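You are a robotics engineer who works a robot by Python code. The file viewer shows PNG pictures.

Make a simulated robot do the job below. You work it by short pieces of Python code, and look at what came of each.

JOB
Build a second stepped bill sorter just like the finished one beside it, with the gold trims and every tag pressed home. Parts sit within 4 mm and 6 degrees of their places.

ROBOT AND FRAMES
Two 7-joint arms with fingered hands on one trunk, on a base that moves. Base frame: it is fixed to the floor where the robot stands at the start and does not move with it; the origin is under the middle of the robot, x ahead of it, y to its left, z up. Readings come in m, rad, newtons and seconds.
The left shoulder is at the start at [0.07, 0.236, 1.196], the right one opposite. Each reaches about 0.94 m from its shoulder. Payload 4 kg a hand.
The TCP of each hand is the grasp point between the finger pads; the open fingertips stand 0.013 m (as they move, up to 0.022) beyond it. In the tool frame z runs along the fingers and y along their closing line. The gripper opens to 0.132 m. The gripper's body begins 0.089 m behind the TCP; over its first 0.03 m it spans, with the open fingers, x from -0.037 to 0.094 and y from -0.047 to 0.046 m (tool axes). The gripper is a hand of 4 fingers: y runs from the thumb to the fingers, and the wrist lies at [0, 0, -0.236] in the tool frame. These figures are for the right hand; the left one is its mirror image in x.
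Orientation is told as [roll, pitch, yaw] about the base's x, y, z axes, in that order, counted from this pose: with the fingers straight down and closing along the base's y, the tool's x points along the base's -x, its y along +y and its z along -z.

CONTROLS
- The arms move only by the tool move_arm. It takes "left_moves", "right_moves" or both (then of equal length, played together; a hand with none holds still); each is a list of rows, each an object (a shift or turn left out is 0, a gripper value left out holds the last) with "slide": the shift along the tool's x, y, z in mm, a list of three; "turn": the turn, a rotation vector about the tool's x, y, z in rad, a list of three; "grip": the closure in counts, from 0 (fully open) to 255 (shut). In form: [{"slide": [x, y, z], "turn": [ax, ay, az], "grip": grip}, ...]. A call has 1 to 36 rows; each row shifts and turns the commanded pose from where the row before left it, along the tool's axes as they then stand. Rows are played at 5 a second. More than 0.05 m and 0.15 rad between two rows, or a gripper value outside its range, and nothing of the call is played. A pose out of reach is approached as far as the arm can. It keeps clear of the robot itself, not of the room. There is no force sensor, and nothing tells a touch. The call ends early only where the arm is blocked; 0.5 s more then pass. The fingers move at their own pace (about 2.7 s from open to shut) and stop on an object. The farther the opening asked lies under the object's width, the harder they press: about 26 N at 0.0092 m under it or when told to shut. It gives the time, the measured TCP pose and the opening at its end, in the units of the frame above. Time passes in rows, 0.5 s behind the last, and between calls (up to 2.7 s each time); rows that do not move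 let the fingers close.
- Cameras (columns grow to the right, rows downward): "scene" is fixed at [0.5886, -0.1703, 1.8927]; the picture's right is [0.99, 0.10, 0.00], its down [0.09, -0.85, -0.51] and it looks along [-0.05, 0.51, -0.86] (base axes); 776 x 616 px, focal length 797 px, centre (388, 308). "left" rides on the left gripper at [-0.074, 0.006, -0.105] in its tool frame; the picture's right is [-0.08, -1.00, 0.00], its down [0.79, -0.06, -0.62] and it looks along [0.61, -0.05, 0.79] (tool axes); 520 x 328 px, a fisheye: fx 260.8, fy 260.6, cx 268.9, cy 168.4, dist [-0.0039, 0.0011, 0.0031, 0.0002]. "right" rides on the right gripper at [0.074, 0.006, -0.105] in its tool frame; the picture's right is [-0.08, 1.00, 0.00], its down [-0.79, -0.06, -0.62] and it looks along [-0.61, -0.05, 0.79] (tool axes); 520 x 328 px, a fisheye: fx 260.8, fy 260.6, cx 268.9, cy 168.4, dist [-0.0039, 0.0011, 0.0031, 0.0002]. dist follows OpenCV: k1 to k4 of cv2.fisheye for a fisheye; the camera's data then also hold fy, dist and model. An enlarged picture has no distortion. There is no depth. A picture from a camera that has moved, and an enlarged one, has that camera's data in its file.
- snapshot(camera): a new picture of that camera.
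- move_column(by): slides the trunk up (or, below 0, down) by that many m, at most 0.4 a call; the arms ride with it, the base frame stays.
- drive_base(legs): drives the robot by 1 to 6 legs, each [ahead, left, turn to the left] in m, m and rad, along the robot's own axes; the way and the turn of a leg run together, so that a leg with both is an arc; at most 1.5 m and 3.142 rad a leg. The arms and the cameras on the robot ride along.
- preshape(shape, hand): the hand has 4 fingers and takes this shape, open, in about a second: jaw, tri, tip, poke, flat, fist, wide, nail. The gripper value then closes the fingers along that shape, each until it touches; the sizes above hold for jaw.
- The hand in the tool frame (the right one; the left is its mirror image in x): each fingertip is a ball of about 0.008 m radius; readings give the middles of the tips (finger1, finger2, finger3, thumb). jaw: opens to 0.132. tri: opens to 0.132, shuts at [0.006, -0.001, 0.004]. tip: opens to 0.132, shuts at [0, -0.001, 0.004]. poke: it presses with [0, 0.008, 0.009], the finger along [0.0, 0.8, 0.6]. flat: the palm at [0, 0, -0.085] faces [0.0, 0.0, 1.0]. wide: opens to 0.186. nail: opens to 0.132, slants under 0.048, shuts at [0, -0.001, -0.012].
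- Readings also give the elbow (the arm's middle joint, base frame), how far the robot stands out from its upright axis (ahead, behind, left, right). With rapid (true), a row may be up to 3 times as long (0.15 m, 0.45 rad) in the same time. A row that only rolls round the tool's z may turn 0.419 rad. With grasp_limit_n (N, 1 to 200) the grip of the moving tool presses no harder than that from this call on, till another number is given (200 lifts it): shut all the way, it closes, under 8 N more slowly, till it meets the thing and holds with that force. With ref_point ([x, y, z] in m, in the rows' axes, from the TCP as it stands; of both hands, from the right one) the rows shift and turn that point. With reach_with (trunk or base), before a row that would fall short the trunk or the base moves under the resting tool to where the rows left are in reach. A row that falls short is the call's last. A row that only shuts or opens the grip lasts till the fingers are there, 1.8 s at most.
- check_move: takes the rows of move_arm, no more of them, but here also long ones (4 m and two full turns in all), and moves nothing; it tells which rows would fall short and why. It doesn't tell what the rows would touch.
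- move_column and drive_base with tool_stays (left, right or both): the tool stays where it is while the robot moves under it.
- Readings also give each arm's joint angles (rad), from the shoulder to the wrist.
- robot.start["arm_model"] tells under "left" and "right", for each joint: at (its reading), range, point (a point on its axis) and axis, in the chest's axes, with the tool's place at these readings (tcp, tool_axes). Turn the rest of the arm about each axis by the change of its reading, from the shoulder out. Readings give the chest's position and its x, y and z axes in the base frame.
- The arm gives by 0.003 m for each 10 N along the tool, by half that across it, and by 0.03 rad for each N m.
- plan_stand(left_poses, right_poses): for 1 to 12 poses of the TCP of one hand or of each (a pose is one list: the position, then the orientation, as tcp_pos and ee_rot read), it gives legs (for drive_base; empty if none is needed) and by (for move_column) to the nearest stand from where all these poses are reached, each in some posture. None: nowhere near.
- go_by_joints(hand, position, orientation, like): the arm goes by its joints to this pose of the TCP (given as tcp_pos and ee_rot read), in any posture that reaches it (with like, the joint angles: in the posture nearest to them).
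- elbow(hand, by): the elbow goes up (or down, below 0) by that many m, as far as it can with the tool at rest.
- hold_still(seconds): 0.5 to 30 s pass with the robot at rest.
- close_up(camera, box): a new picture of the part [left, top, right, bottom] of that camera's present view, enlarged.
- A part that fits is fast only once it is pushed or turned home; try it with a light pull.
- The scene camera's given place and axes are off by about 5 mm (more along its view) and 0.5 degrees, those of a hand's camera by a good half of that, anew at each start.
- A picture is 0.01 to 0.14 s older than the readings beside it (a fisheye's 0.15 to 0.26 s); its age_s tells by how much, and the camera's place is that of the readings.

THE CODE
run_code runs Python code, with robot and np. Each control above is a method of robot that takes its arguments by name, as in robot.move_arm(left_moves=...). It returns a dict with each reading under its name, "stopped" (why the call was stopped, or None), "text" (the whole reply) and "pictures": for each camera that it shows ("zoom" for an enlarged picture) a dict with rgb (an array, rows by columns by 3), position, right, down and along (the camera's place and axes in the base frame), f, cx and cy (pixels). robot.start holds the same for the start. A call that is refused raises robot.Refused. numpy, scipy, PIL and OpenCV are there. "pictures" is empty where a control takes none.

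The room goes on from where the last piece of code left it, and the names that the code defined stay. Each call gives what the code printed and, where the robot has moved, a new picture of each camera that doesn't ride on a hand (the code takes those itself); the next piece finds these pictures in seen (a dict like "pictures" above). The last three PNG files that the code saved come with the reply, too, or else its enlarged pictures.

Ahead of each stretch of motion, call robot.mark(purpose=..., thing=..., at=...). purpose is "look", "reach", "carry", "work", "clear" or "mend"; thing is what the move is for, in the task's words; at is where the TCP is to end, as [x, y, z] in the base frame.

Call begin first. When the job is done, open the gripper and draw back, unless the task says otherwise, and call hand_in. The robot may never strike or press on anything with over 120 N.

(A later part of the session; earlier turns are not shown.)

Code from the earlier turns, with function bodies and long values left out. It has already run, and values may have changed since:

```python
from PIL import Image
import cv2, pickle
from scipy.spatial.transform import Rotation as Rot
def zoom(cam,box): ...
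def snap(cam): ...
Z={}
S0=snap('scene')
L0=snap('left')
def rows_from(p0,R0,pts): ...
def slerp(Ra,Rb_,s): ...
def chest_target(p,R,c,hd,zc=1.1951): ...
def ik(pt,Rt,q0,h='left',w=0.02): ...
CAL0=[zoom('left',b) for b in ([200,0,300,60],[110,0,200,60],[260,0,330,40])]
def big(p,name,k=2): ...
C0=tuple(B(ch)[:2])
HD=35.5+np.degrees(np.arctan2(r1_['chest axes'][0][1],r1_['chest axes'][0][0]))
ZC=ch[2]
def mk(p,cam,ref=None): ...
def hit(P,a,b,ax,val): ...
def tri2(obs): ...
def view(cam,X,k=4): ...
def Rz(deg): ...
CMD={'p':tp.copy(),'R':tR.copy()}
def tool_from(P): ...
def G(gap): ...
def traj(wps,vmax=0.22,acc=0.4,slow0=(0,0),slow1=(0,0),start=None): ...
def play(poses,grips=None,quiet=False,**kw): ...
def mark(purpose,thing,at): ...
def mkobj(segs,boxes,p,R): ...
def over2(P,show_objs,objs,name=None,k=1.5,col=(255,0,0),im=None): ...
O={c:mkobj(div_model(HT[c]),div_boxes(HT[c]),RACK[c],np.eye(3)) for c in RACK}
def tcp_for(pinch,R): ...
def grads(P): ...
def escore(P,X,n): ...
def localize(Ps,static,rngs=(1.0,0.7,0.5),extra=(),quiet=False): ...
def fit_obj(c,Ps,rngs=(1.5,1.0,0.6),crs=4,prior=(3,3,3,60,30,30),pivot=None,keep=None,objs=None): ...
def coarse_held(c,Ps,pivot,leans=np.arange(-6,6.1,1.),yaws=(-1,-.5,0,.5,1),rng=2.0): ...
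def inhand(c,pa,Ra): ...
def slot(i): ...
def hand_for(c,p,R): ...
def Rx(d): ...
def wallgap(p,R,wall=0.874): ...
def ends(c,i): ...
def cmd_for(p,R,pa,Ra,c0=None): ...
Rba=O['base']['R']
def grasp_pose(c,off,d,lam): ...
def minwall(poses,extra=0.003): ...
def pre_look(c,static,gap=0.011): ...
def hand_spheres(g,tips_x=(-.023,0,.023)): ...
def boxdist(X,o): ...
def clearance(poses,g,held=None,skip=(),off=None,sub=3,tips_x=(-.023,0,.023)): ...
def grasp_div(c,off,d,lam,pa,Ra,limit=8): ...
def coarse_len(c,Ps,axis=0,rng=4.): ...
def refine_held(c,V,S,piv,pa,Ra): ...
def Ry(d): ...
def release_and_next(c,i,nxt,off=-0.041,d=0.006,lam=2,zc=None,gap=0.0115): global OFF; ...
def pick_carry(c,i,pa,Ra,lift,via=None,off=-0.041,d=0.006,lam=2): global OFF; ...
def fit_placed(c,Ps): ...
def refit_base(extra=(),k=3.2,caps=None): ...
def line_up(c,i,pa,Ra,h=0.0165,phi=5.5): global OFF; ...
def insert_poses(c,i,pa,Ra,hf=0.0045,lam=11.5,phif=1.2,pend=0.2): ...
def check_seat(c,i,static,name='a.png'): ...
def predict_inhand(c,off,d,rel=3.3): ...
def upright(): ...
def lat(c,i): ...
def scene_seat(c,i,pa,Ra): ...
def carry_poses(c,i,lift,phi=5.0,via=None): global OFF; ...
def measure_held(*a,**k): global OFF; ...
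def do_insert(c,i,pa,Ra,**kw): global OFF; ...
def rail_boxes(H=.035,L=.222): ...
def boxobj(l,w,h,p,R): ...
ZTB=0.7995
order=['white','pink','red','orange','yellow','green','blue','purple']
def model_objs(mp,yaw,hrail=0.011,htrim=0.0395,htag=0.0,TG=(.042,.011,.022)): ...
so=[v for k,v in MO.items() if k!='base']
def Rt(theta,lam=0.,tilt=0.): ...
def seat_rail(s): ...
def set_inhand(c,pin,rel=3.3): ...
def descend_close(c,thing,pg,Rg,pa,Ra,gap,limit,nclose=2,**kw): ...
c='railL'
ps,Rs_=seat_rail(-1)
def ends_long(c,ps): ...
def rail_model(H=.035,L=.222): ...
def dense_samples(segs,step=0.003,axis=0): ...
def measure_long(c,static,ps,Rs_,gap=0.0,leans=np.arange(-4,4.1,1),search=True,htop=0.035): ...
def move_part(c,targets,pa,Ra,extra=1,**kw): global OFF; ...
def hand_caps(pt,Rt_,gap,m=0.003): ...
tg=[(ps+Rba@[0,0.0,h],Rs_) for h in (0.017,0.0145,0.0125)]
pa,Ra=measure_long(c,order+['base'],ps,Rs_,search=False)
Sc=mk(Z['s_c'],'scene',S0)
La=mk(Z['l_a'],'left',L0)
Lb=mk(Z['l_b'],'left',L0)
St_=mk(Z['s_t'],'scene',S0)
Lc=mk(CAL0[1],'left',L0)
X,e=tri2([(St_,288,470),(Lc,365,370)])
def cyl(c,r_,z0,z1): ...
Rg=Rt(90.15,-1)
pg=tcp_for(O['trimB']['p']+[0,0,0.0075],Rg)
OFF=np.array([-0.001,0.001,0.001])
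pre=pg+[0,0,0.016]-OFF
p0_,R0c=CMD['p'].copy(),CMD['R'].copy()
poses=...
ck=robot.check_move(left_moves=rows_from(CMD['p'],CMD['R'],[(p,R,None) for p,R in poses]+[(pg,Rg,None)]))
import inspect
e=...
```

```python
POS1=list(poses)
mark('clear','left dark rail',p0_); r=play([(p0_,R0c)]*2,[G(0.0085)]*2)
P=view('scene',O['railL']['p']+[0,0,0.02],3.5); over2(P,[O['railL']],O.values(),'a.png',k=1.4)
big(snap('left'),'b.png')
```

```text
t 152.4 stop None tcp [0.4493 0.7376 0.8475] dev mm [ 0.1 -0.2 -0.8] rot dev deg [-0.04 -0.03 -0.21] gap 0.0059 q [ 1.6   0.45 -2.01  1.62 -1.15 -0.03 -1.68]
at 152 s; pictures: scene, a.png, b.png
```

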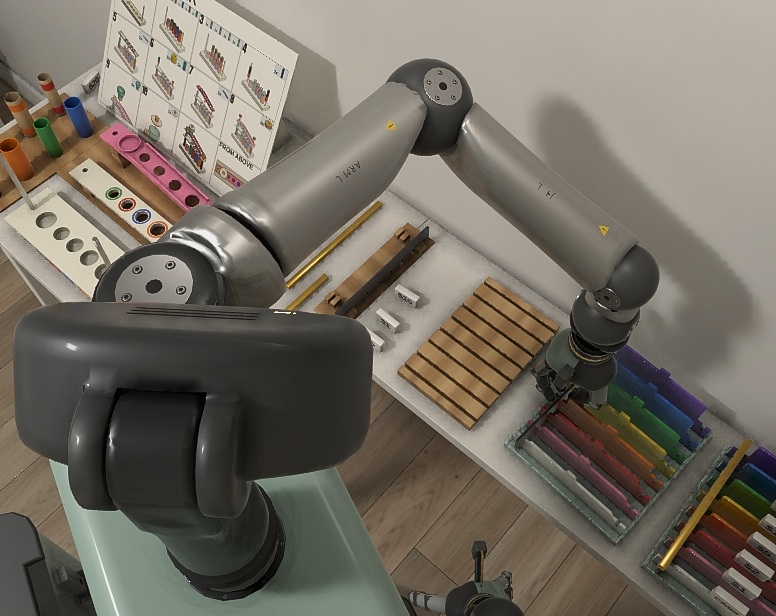

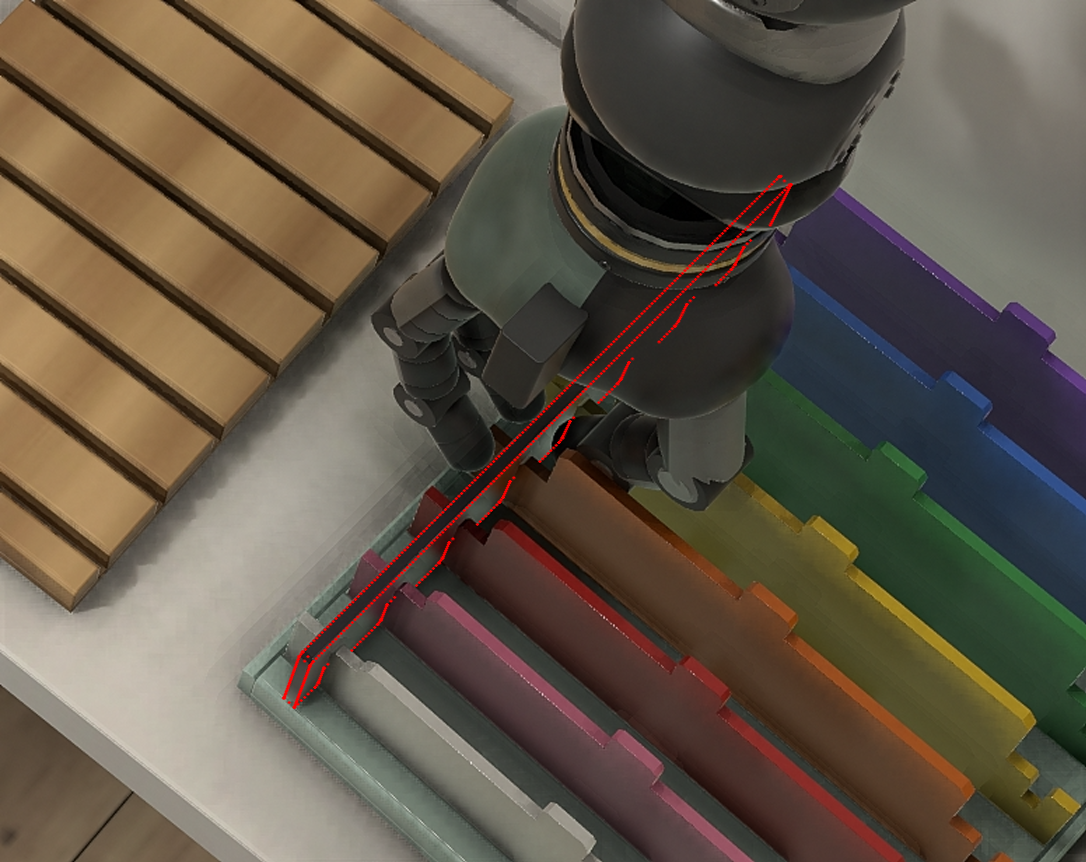

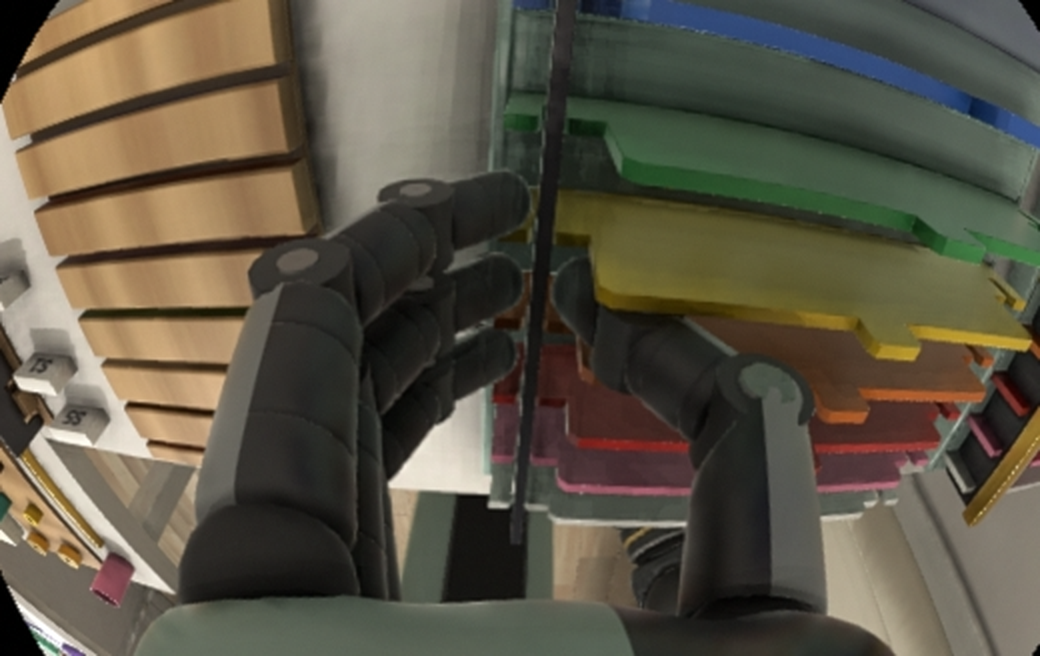

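```python
mark('reach','gold trim',pg)
ps1=POS1+[POS1[-1]]
r=play(ps1,[None]*4+[G(0.016)]*(len(ps1)-4))
ps,Rs_=seat_rail(-1)
S6=[view('scene',O['railL']['p']+Rba@[0,s*0.06,0.02],6) for s in (-1,1)]
keepL=(O['railL']['p'].copy(),O['railL']['R'].copy())
fit_obj('railL',S6,rngs=(1.5,1.0,0.6),crs=0,prior=(1,0.3,3,20,30,3)); ends_long('railL',ps)
O['railL']['p'],O['railL']['R']=keepL
over2(S6[0],[O['railL']],O.values(),'a.png',k=1.3);over2(S6[1],[O['railL']],O.values(),'b.png',k=1.3)
big(snap('left'),'c.png')
```

```text
t 156.8 stop None tcp [0.036  0.5542 0.8245] dev mm [ 1.   0.4 -2. ] rot dev deg [ 0.06  0.03 -0.16] gap 0.0161 q [ 1.47  1.86 -2.11  2.24 -1.04 -0.37 -2.49]
fit railL [0.4494 0.7403 0.8143] rot deg xyz [  0.13   0.07 -94.2 ] [(178, 0.1), (101, 0.07)]
  front [ 0.29  0.03 11.65] back [ 0.25  0.03 11.9 ] lean(top to +u) -0.13
at 157 s; pictures: scene, a.png, b.png, c.png
```

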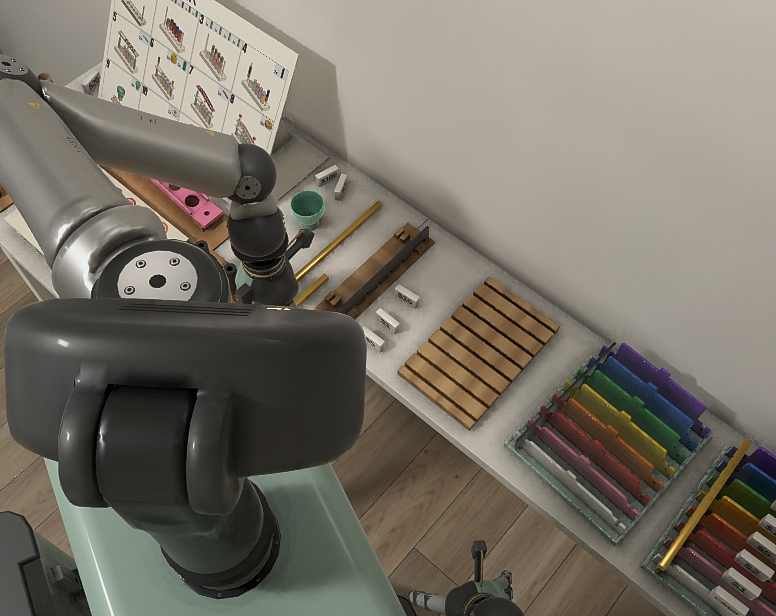

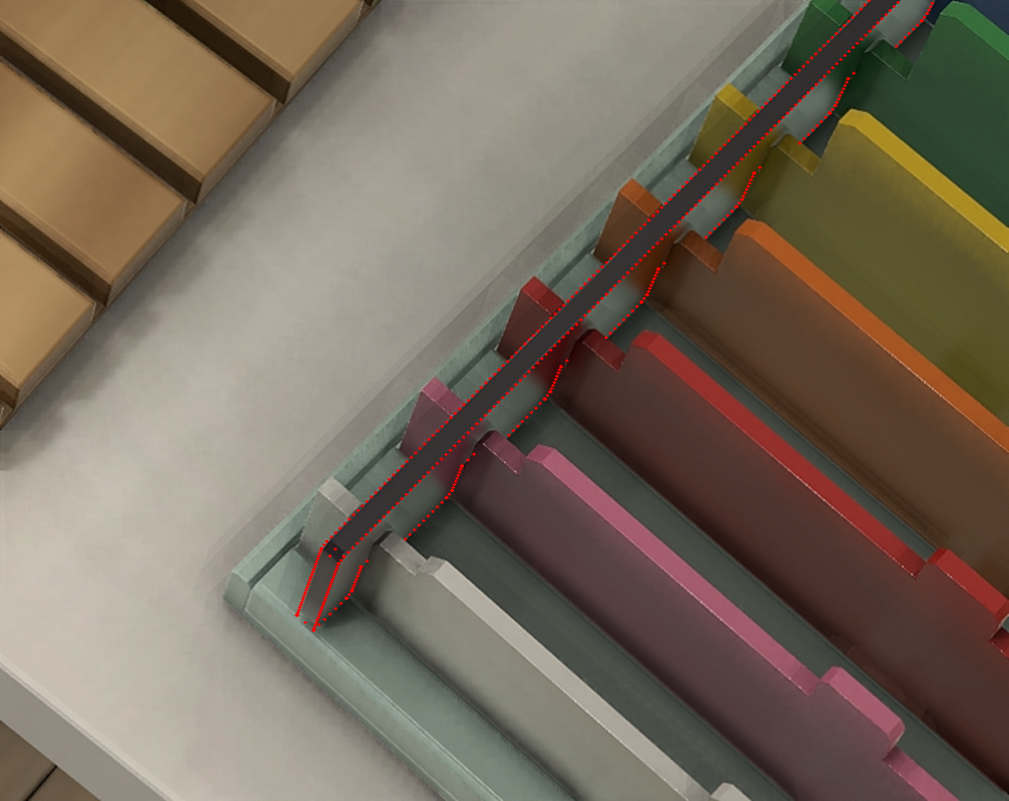

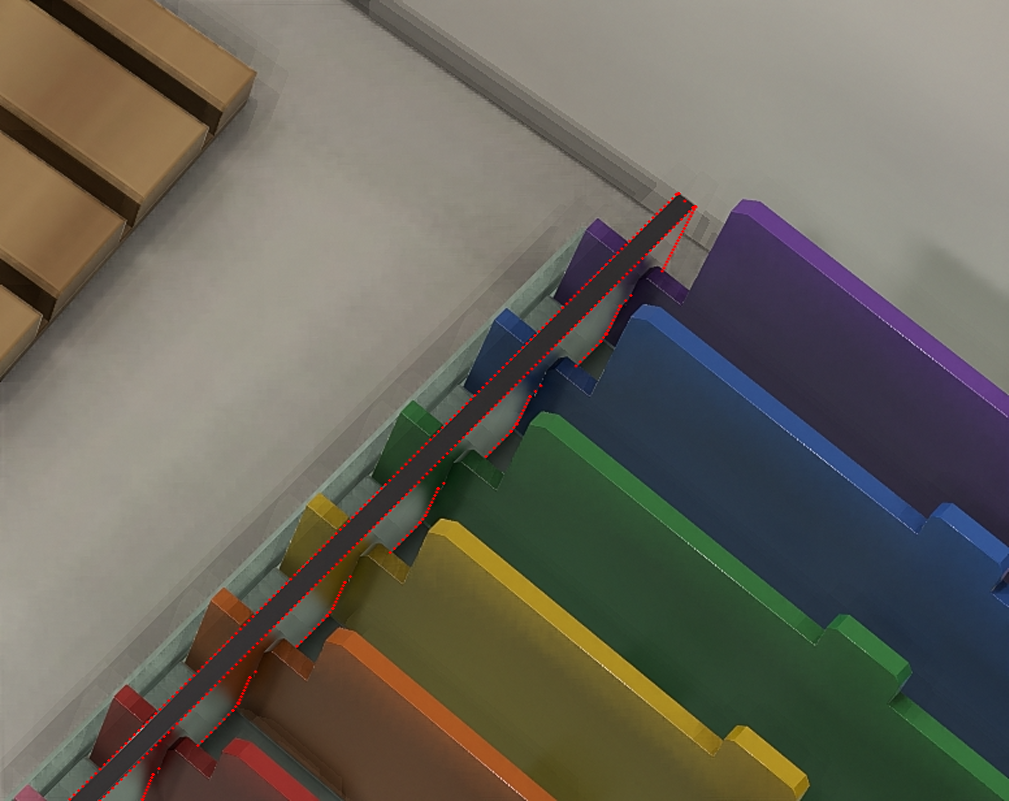

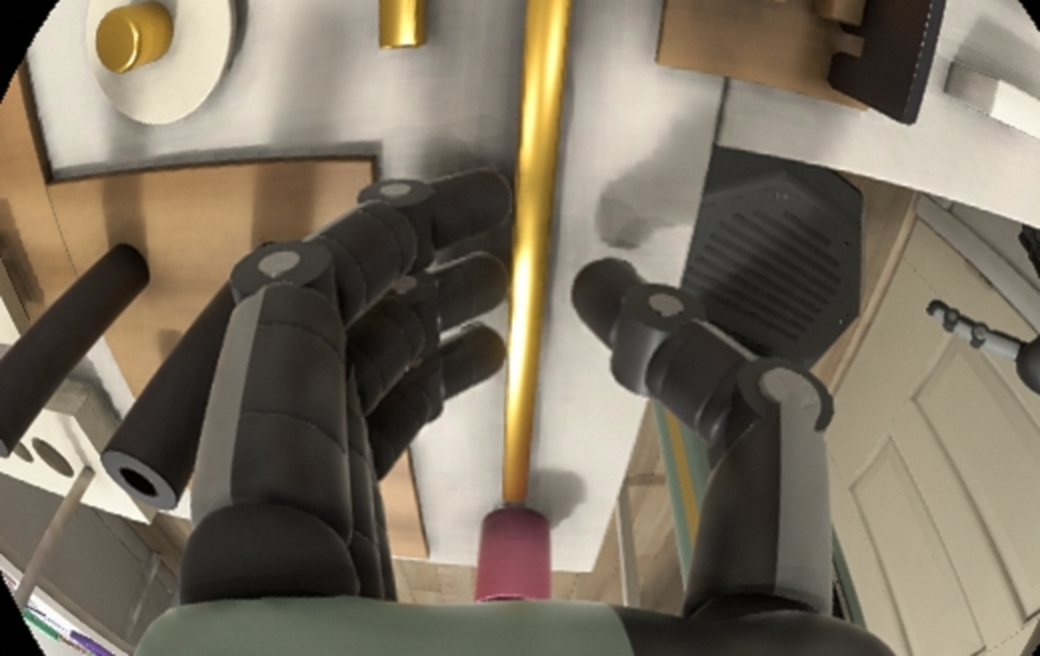

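```python
V=[view('left',X,k) for X,k in [(np.array([0.06,0.61,0.80]),1.6),(np.array([0.034,0.46,0.805]),4),(np.array([0.034,0.58,0.805]),2.5),(np.array([0.1,0.62,0.81]),3)]]
for P in V: P['caps']=hand_caps(*tool_from(P),0.016,0.001)
pa,Ra=localize(V,['holder','railR','trimA','trimB'])
so=[O[c] for c in ['holder','railR','trimA','trimB','$5','$1']]
a=over2(V[0],so,O.values(),'a.png',k=2); b=over2(V[1],so,O.values(),'b.png',k=2); over2(V[2],so,O.values(),'c.png',k=2)
print(pa,tool_from(V[0])[0])
```

```text
Traceback (most recent call last):
  File "code92", line 3, in <module>
    pa,Ra=localize(V,['holder','railR','trimA','trimB'])
          ~~~~~~~~^^^^^^^^^^^^^^^^^^^^^^^^^^^^^^^^^^^^^^
  File "code35", line 33, in localize
    t,qual=coarse(Ps,[O[c] for c in static],objs); d=d*1e3; d[:3]-=Rs.T@t*1e3
           ~~~~~~^^^^^^^^^^^^^^^^^^^^^^^^^^^^^^^^
  File "code35", line 24, in coarse
    L=[vis_pts(P,o,objs) for o in objs_fit]; X=np.concatenate([l[0] for l in L]); n=np.concatenate([l[1] for l in L])
       ~~~~~~~^^^^^^^^^^
  File "code35", line 3, in vis_pts
    Xl,Dl=o.get('smp') or samples(o['segs']); X=Xl@o['R'].T+o['p']; D=Dl@o['R'].T; C,R=pose(P)
                                                ~~^~~~~~~~~
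ValueError: matmul: Input operand 1 has a mismatch in its core dimension 0, with gufunc signature (n?,k),(k,m?)->(n?,m?) (size 3 is different from 0)
at 157 s; pictures: 600_zoom.png, 602_zoom.png, 604_zoom.png
```

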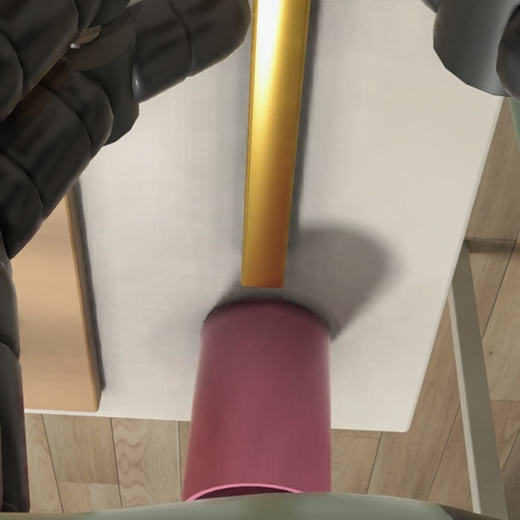

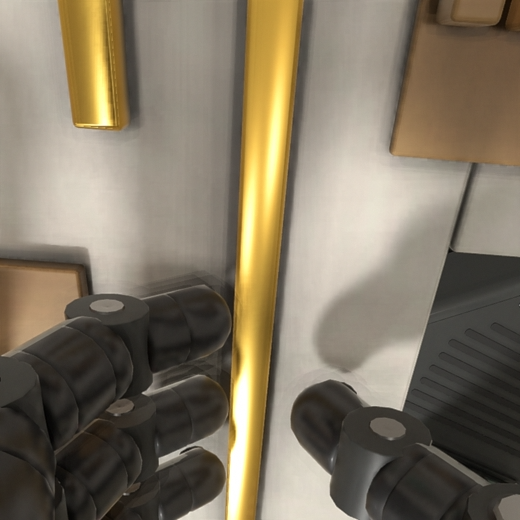

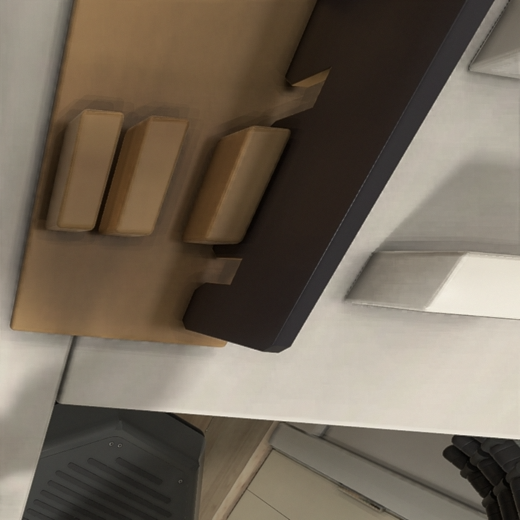

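```python
pa,Ra=localize(V,['railR','trimA','trimB'])
so=[O[c] for c in ['railR','trimA','trimB','$5','$1']]
a=over2(V[0],so,O.values(),'a.png',k=2); b=over2(V[1],so,O.values(),'b.png',k=2); over2(V[2],so,O.values(),'c.png',k=2)
print(pa,tool_from(V[0])[0]); print(O['trimB']['boxes'],len(O['trimB']['segs']))
```

```text
localize q 1.81 d [-1.34  0.37  0.97  0.1   0.15 -0.18] n 283 med 0.11 act-cmd mm [-0.51 -1.2  -1.39] deg [ 0.06 -0.05 -0.23]
[0.0345 0.5526 0.8251] [0.0357 0.5536 0.8256]
[(array([-0.1133, -0.0045,  0.    ]), array([0.1133, 0.0045, 0.0095]))] 12
at 157 s; pictures: a.png, b.png, c.png
```

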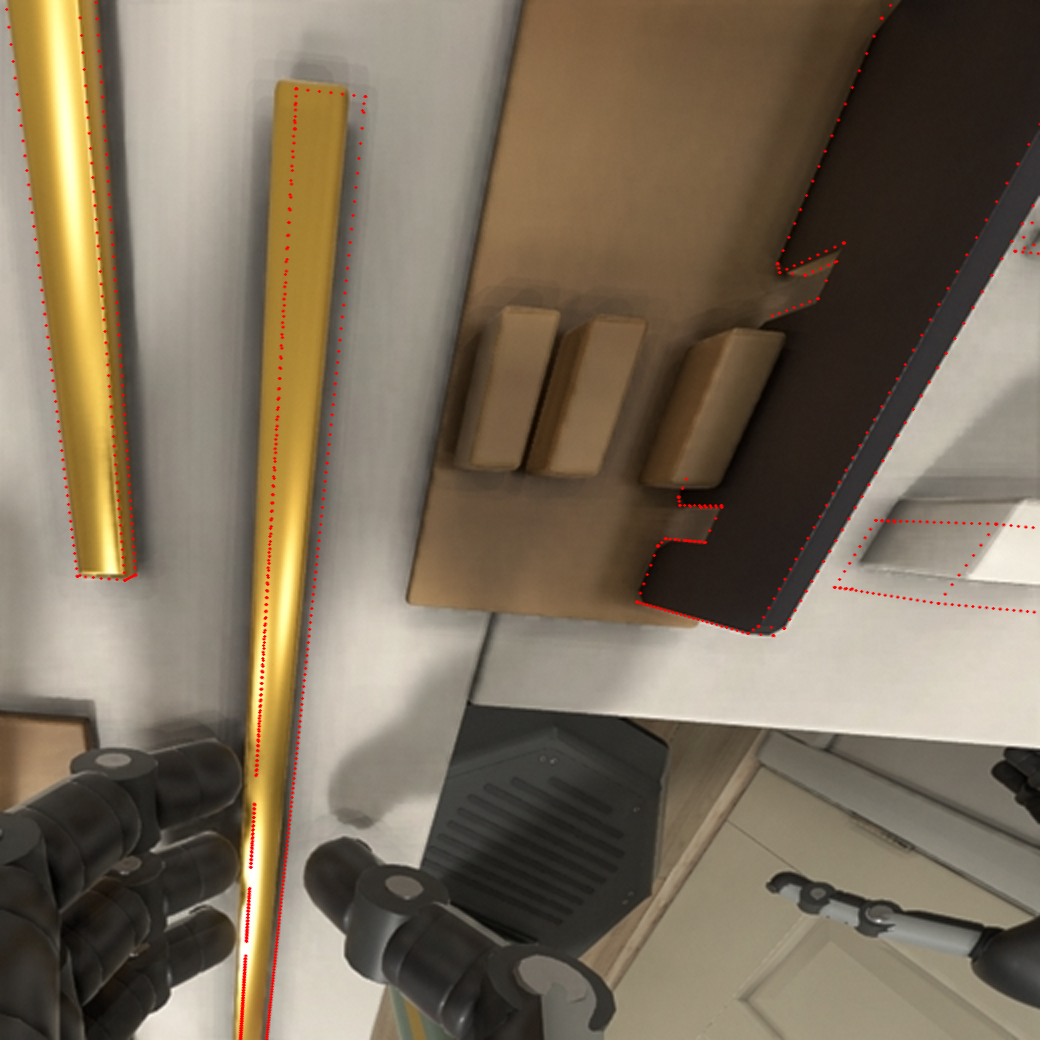

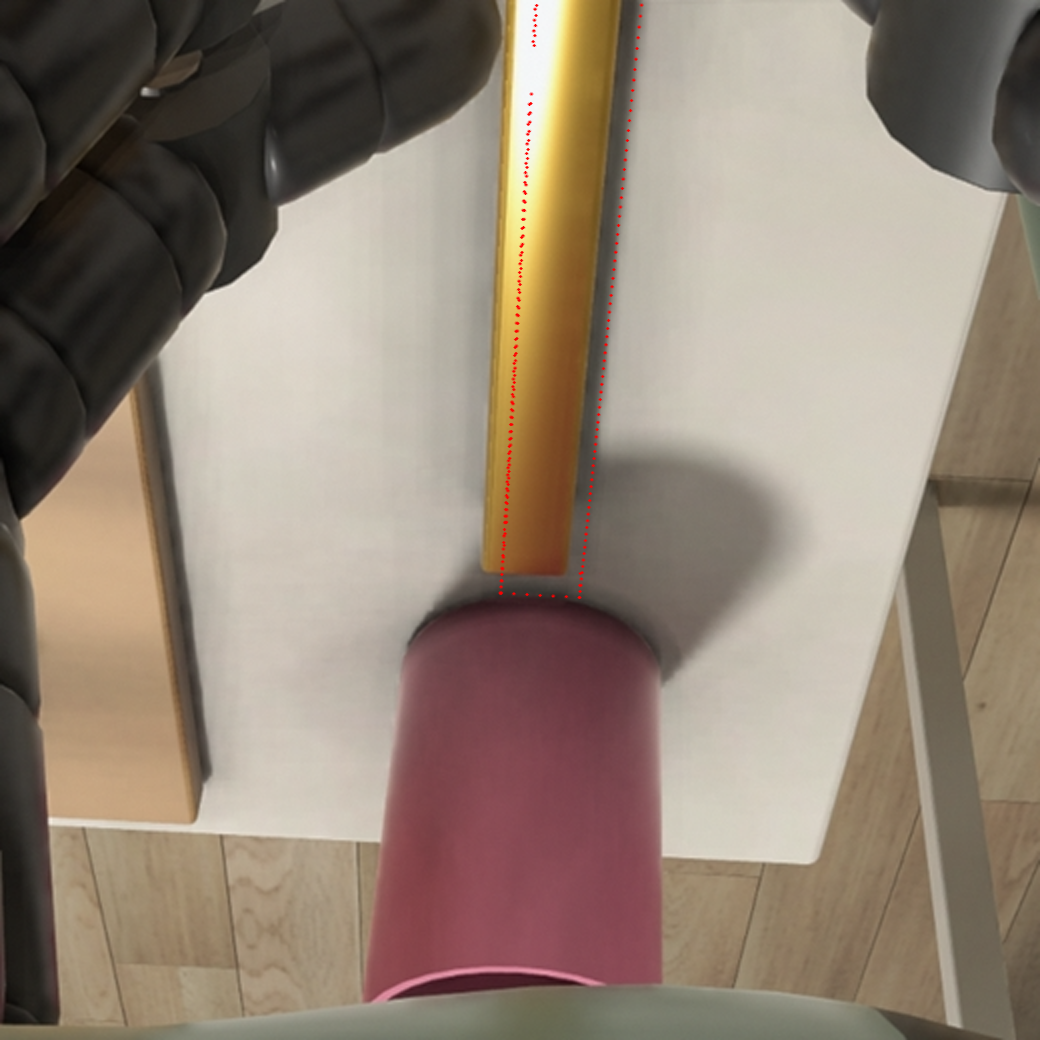

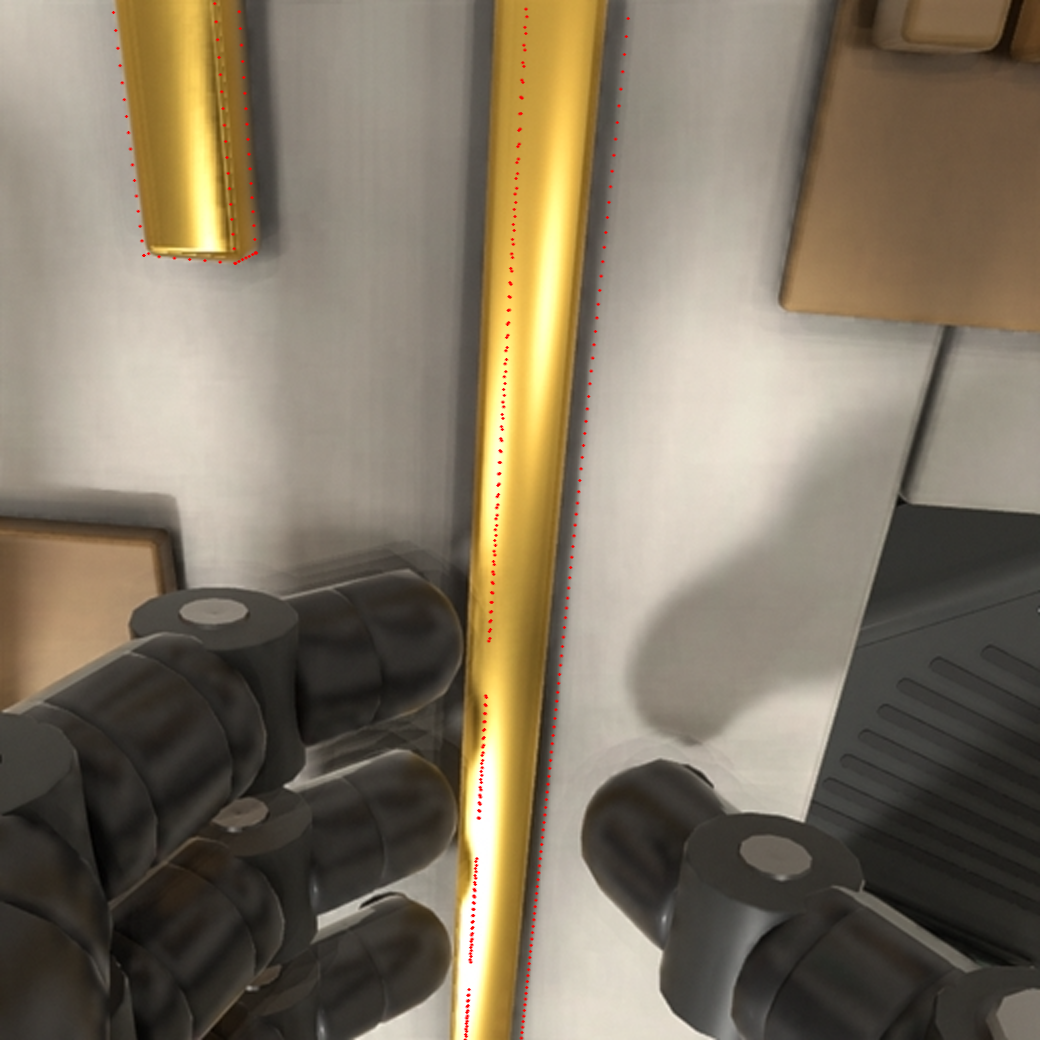

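```python
pa,Ra=localize(V,['railR','trimA'])
zt=ZTB+0.0092
for P,pts in [(V[0],[(138.3,40.5),(173.8,42.8)]),(V[1],[(241.3,286),(283.5,287.2)])]:
    X=[hit(P,a,b,2,zt) for a,b in pts]; print(np.round(X,4), np.linalg.norm(X[0]-X[1]))
O['trimB']['p']=O['trimB']['p']+[-0.0023,0.002,0]
fit_obj('trimB',V,rngs=(1.5,1.0,0.6),crs=0,prior=(4,3,0.1,1,1,30))
so=[O[c] for c in ['railR','trimA','trimB']]
a=over2(V[0],so,O.values(),k=1.2); b=over2(V[1],so,O.values(),k=1.2); Image.fromarray(np.hstack([a,b])).save('a.png')
```

```text
localize q 2.62 d [-1.42  0.38  0.89 -0.01  0.14 -0.03] n 233 med 0.11 act-cmd mm [-0.59 -1.18 -1.31] deg [ 0.06 -0.06 -0.24]
[[0.0269 0.6685 0.8087]
 [0.0361 0.6688 0.8087]] 0.009196065857678676
[[0.0278 0.4447 0.8087]
 [0.0373 0.4452 0.8087]] 0.009552707737813665
fit trimB [0.0323 0.5565 0.7995] rot deg xyz [  0.    -0.   -89.74] [(32, 0.18), (21, 0.1), (26, 0.07)]
at 157 s; pictures: a.png
```

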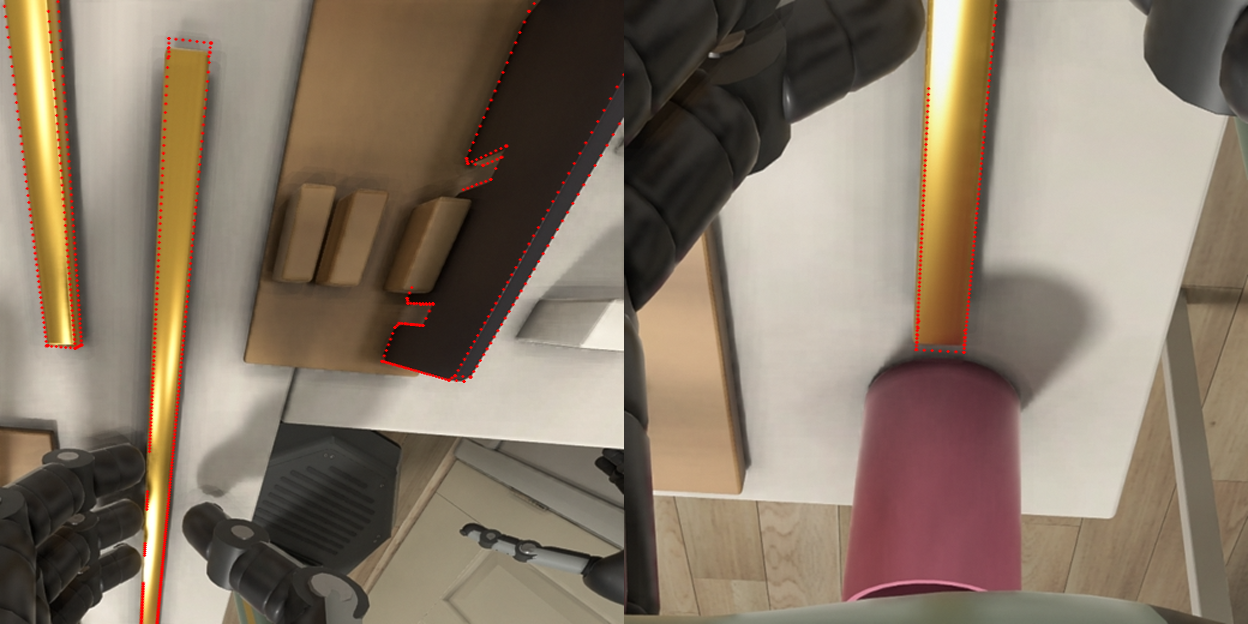

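```python
c='trimB'; O[c]['p']=np.array([0.0322,0.5566,ZTB])
Rg=Rt(90.26,-1); pg=tcp_for(O[c]['p']+[0,0,0.0072],Rg)
r=descend_close(c,'gold trim',pg,Rg,pa,Ra,0.016,15,nclose=2)
print(r['left_fingertips'])
V=[view('left',X,k) for X,k in [(np.array([0.06,0.61,0.80]),1.6),(np.array([0.034,0.46,0.805]),4),(np.array([0.034,0.56,0.805]),3.5),(np.array([0.1,0.62,0.81]),3)]]
for P in V: P['caps']=hand_caps(*tool_from(P),0.006,0.001)
OFF=pa-pre; pa,Ra=localize(V,['railR','trimA'])
so=[O[c] for c in ['railR','trimA','trimB']]
a=over2(V[0],so,O.values(),k=1.2); b=over2(V[1],so,O.values(),k=1.2); Image.fromarray(np.hstack([a,b])).save('a.png'); over2(V[2],so,O.values(),'b.png',k=2); print(pa,pg)
```

```text
grasp clearance {'tray': np.float64(7.2)}
t 158.5 stop None tcp [0.0344 0.5583 0.814 ] dev mm [1.8 0.6 1.5] rot dev deg [ 0.   -0.43 -0.05] gap 0.0069 q [ 1.46  1.83 -2.14  2.2  -1.   -0.36 -2.5 ]
[[-0.0231, 0.0097, 0.0057], [0.0005, 0.0095, 0.0064], [0.0234, 0.0088, 0.0062], [0.0009, -0.0152, 0.0026]]
localize q 3.15 d [ 0.88  0.7   0.66 -0.08  0.43 -0.07] n 222 med 0.05 act-cmd mm [ 1.91 -0.51  3.12] deg [ 0.14 -0.41 -0.14]
[0.0345 0.5573 0.8156] [0.032  0.5566 0.8112]
at 159 s; pictures: scene, a.png, b.png
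```

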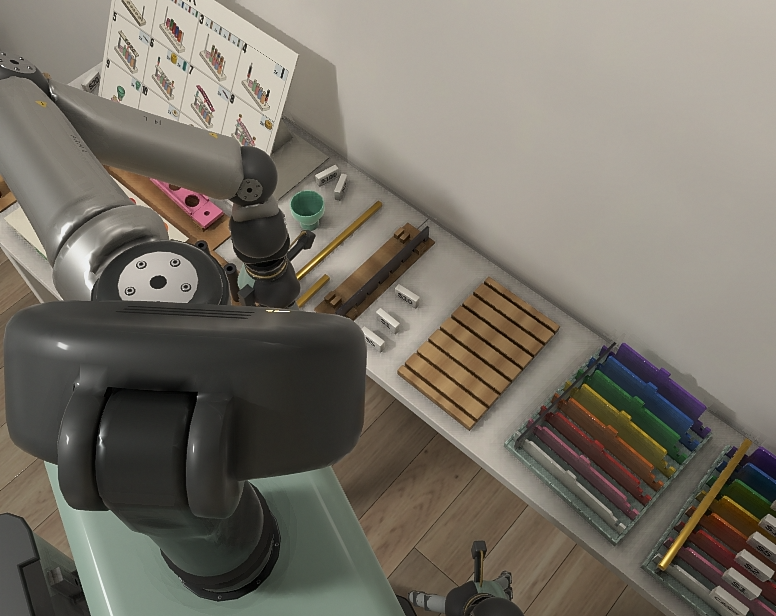

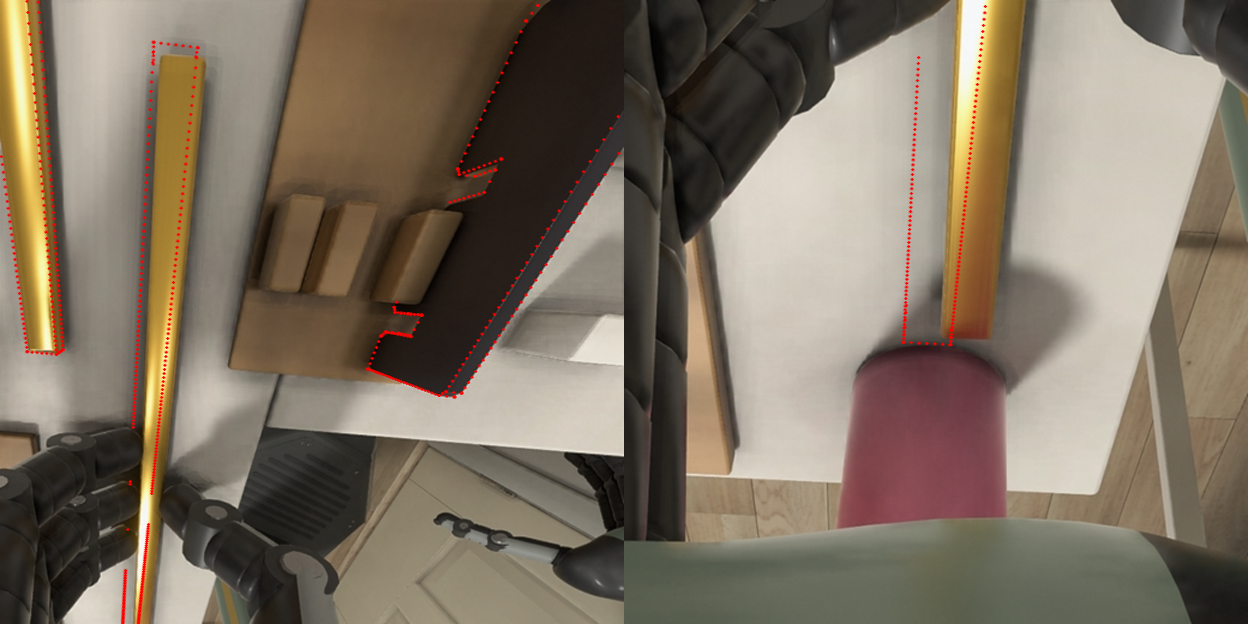

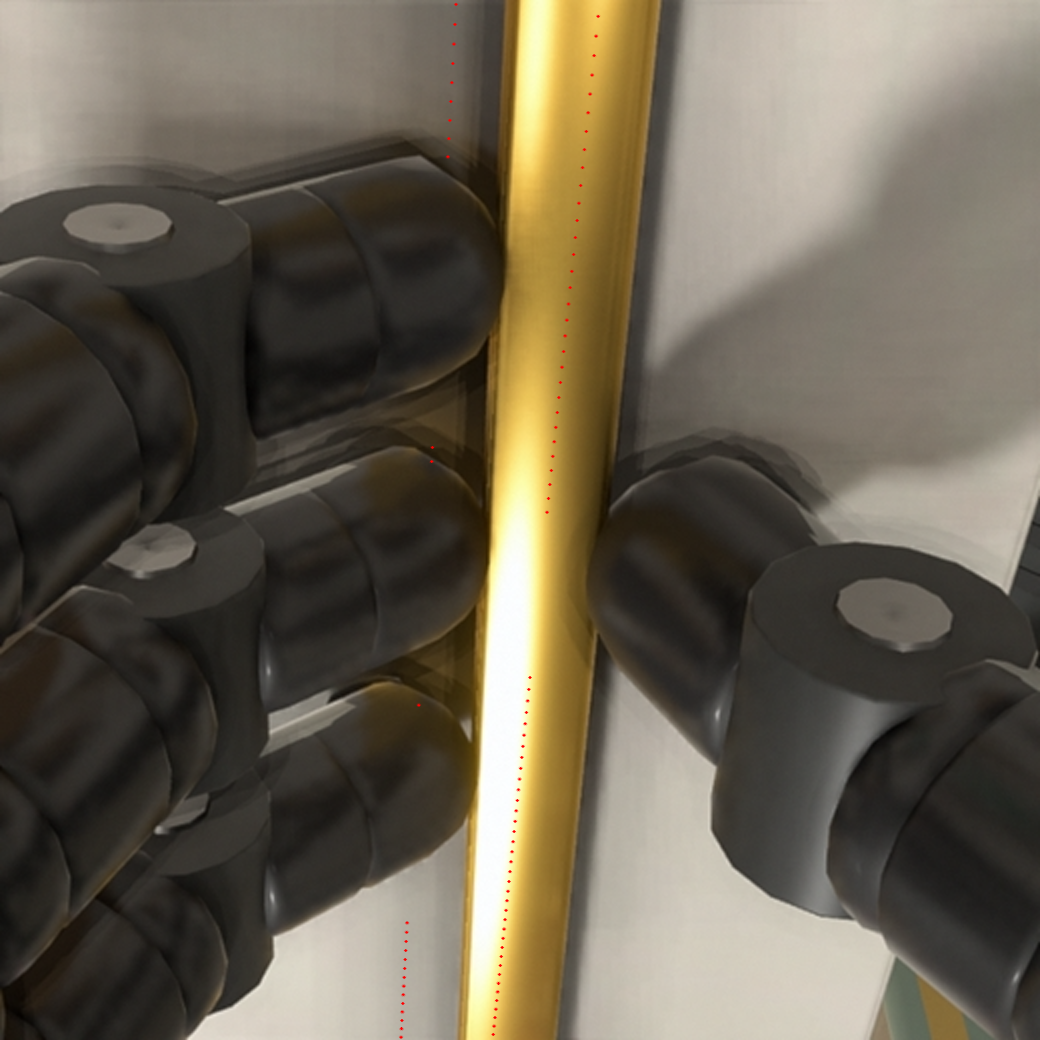

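```python
p0=CMD['p'].copy(); R0=CMD['R']
mark('carry','gold trim',p0+[0,0,0.008])
r=play([(p0+[0,0,z],R0) for z in (0.002,0.0045,0.008,0.008)])
print(r['left_fingertips'])
V=[view('left',X,k) for X,k in [(np.array([0.06,0.61,0.80]),1.6),(np.array([0.034,0.46,0.805]),4),(np.array([0.034,0.56,0.81]),3.5),(np.array([0.1,0.62,0.81]),3)]]
for P in V: P['caps']=hand_caps(*tool_from(P),0.006,0.001)
OFF=np.array([0.001,-0.0005,0.001]); pa,Ra=localize(V,['railR','trimA'])
so=[O[c] for c in ['railR','trimA','trimB']]
a=over2(V[0],so,O.values(),k=1.2); b=over2(V[1],so,O.values(),k=1.2); Image.fromarray(np.hstack([a,b])).save('a.png'); over2(V[2],[],O.values(),'b.png',k=2); print(pa,pg)
P=view('scene',np.array([0.035,0.66,0.81]),6); over2(P,so,O.values(),'c.png',k=1.2)
```

```text
t 159.5 stop None tcp [0.0331 0.5562 0.8194] dev mm [ 0.6 -1.5 -1.1] rot dev deg [-0.06 -0.03 -0.11] gap 0.0066 q [ 1.46  1.84 -2.12  2.22 -1.02 -0.37 -2.49]
[[-0.023, 0.0103, 0.004], [0.0002, 0.0105, 0.0048], [0.0231, 0.0099, 0.0045], [0.0001, -0.0134, 0.0032]]
localize q 2.57 d [-0.16 -1.06  0.06  0.22  0.35  0.07] n 232 med 0.10 act-cmd mm [ 0.33 -1.77 -2.14] deg [ 0.01 -0.15 -0.23]
[0.0329 0.556  0.8184] [0.032  0.5566 0.8112]
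at 160 s; pictures: scene, a.png, b.png, c.png
```

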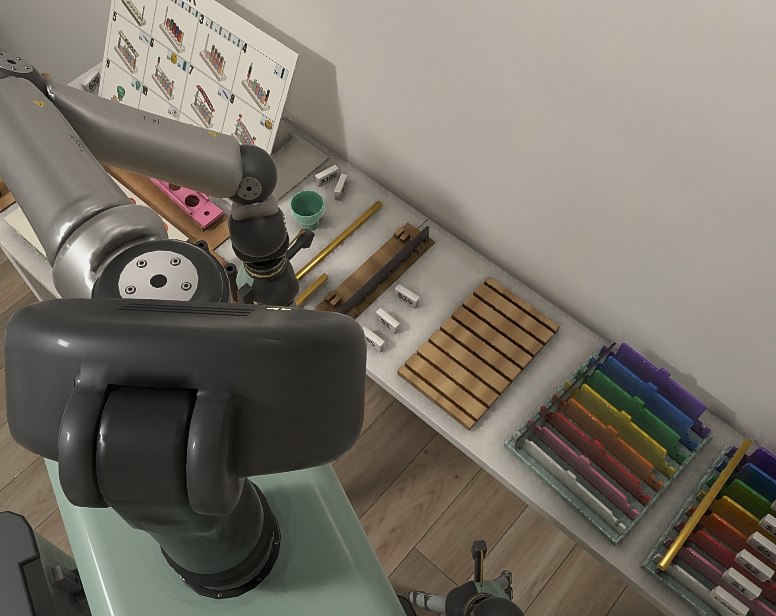

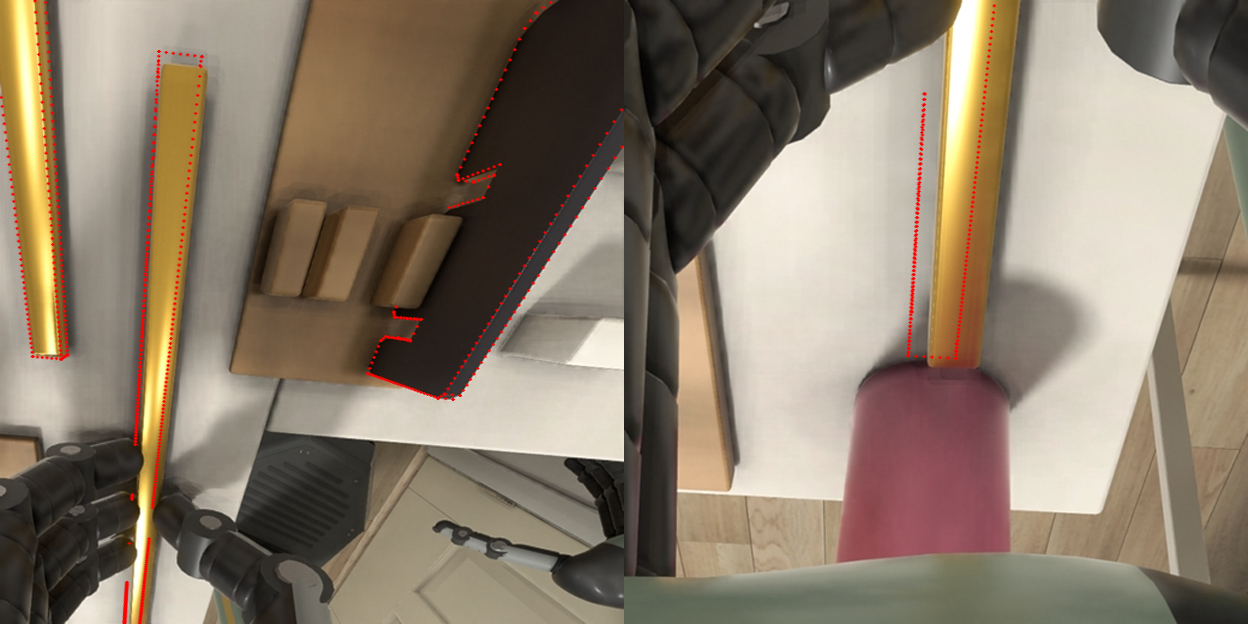

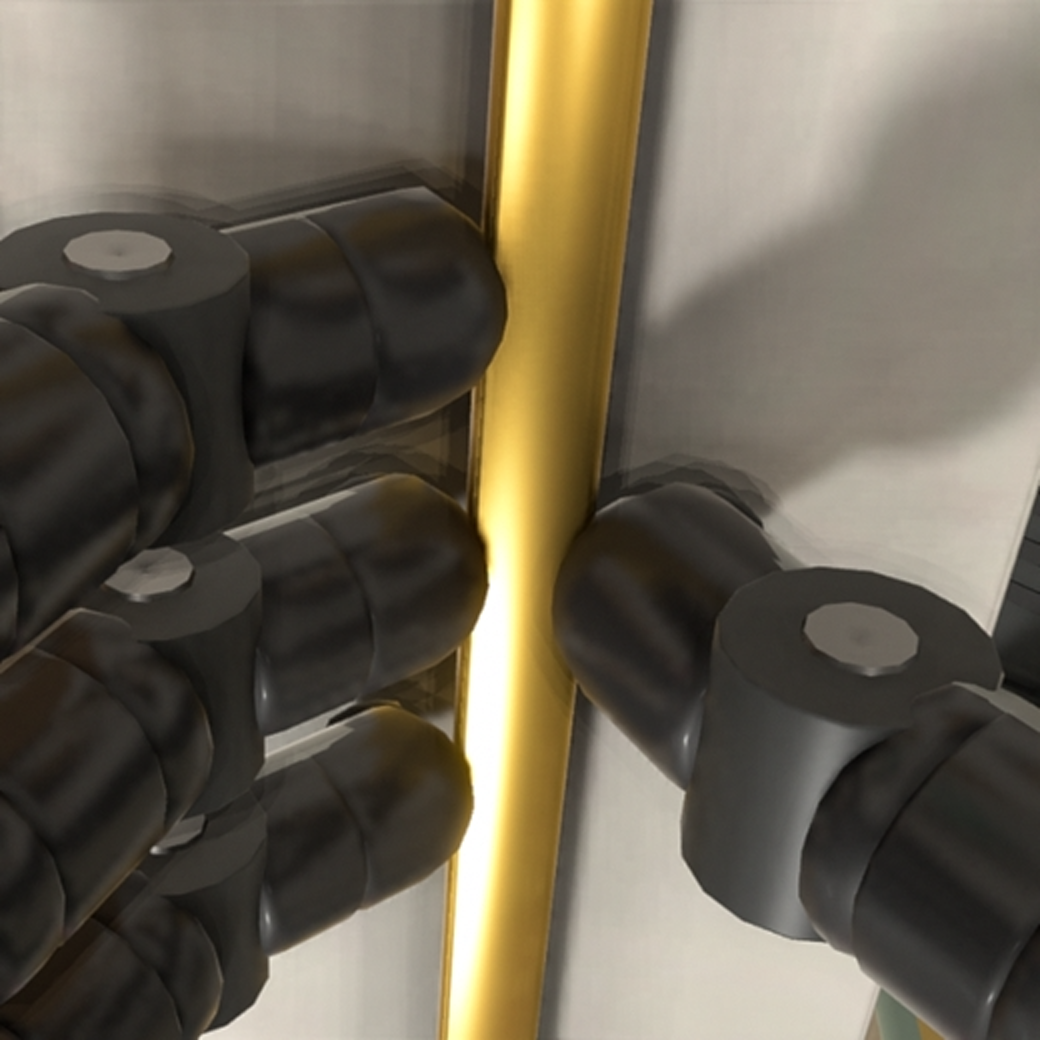

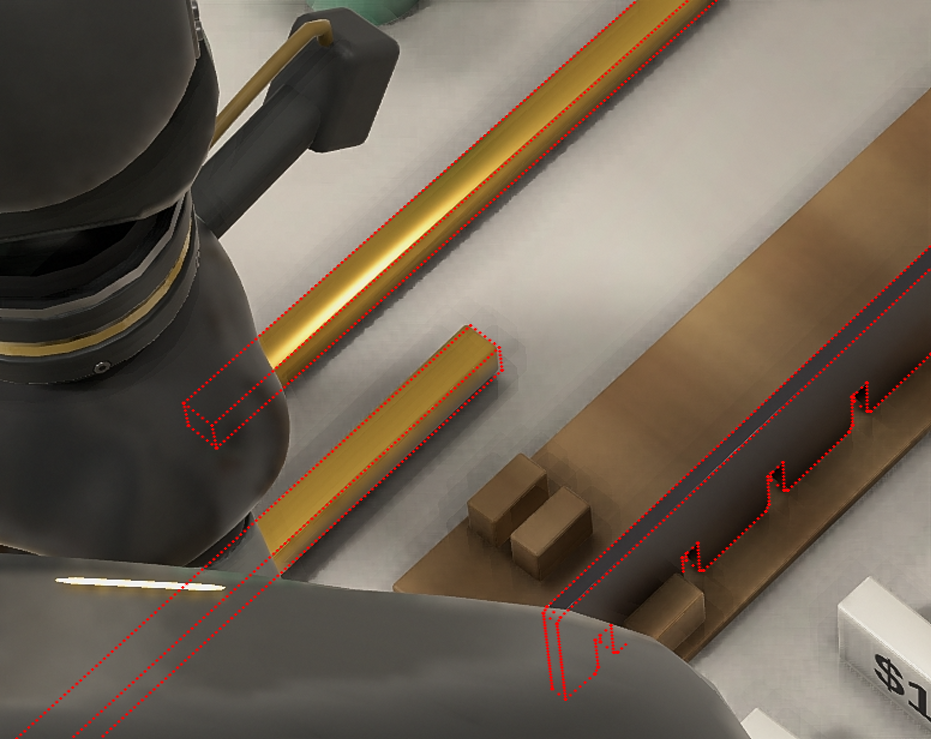

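```python
s0=snap('left'); Z0=[zoom('left',b) for b in ([230,200,300,270],[230,0,300,70],[230,105,300,175])]
p0=CMD['p'].copy()
mark('carry','gold trim',p0+[0,0,0.011])
r=play([(p0+[0,0,z],R0) for z in (0.004,0.011,0.011)])
print(r['left_fingertips'])
Z1=[zoom('left',b) for b in ([230,200,300,270],[230,0,300,70],[230,105,300,175])]
im=np.vstack([np.hstack([cv2.resize(z['rgb'],(400,400)) for z in Z]) for Z in (Z0,Z1)]); Image.fromarray(im).save('a.png')
big(snap('left'),'b.png')
P=view('scene',np.array([0.035,0.66,0.81]),6); over2(P,so,O.values(),'c.png',k=1.2)
```

```text
t 160.2 stop None tcp [0.0337 0.5575 0.8311] dev mm [ 1.2 -0.3 -0.4] rot dev deg [-0.   -0.03 -0.11] gap 0.0066 q [ 1.49  1.87 -2.09  2.25 -1.08 -0.35 -2.47]
[[-0.023, 0.0103, 0.004], [0.0002, 0.0105, 0.0048], [0.0231, 0.0099, 0.0045], [0.0001, -0.0134, 0.0032]]
at 160 s; pictures: scene, a.png, b.png, c.png
```

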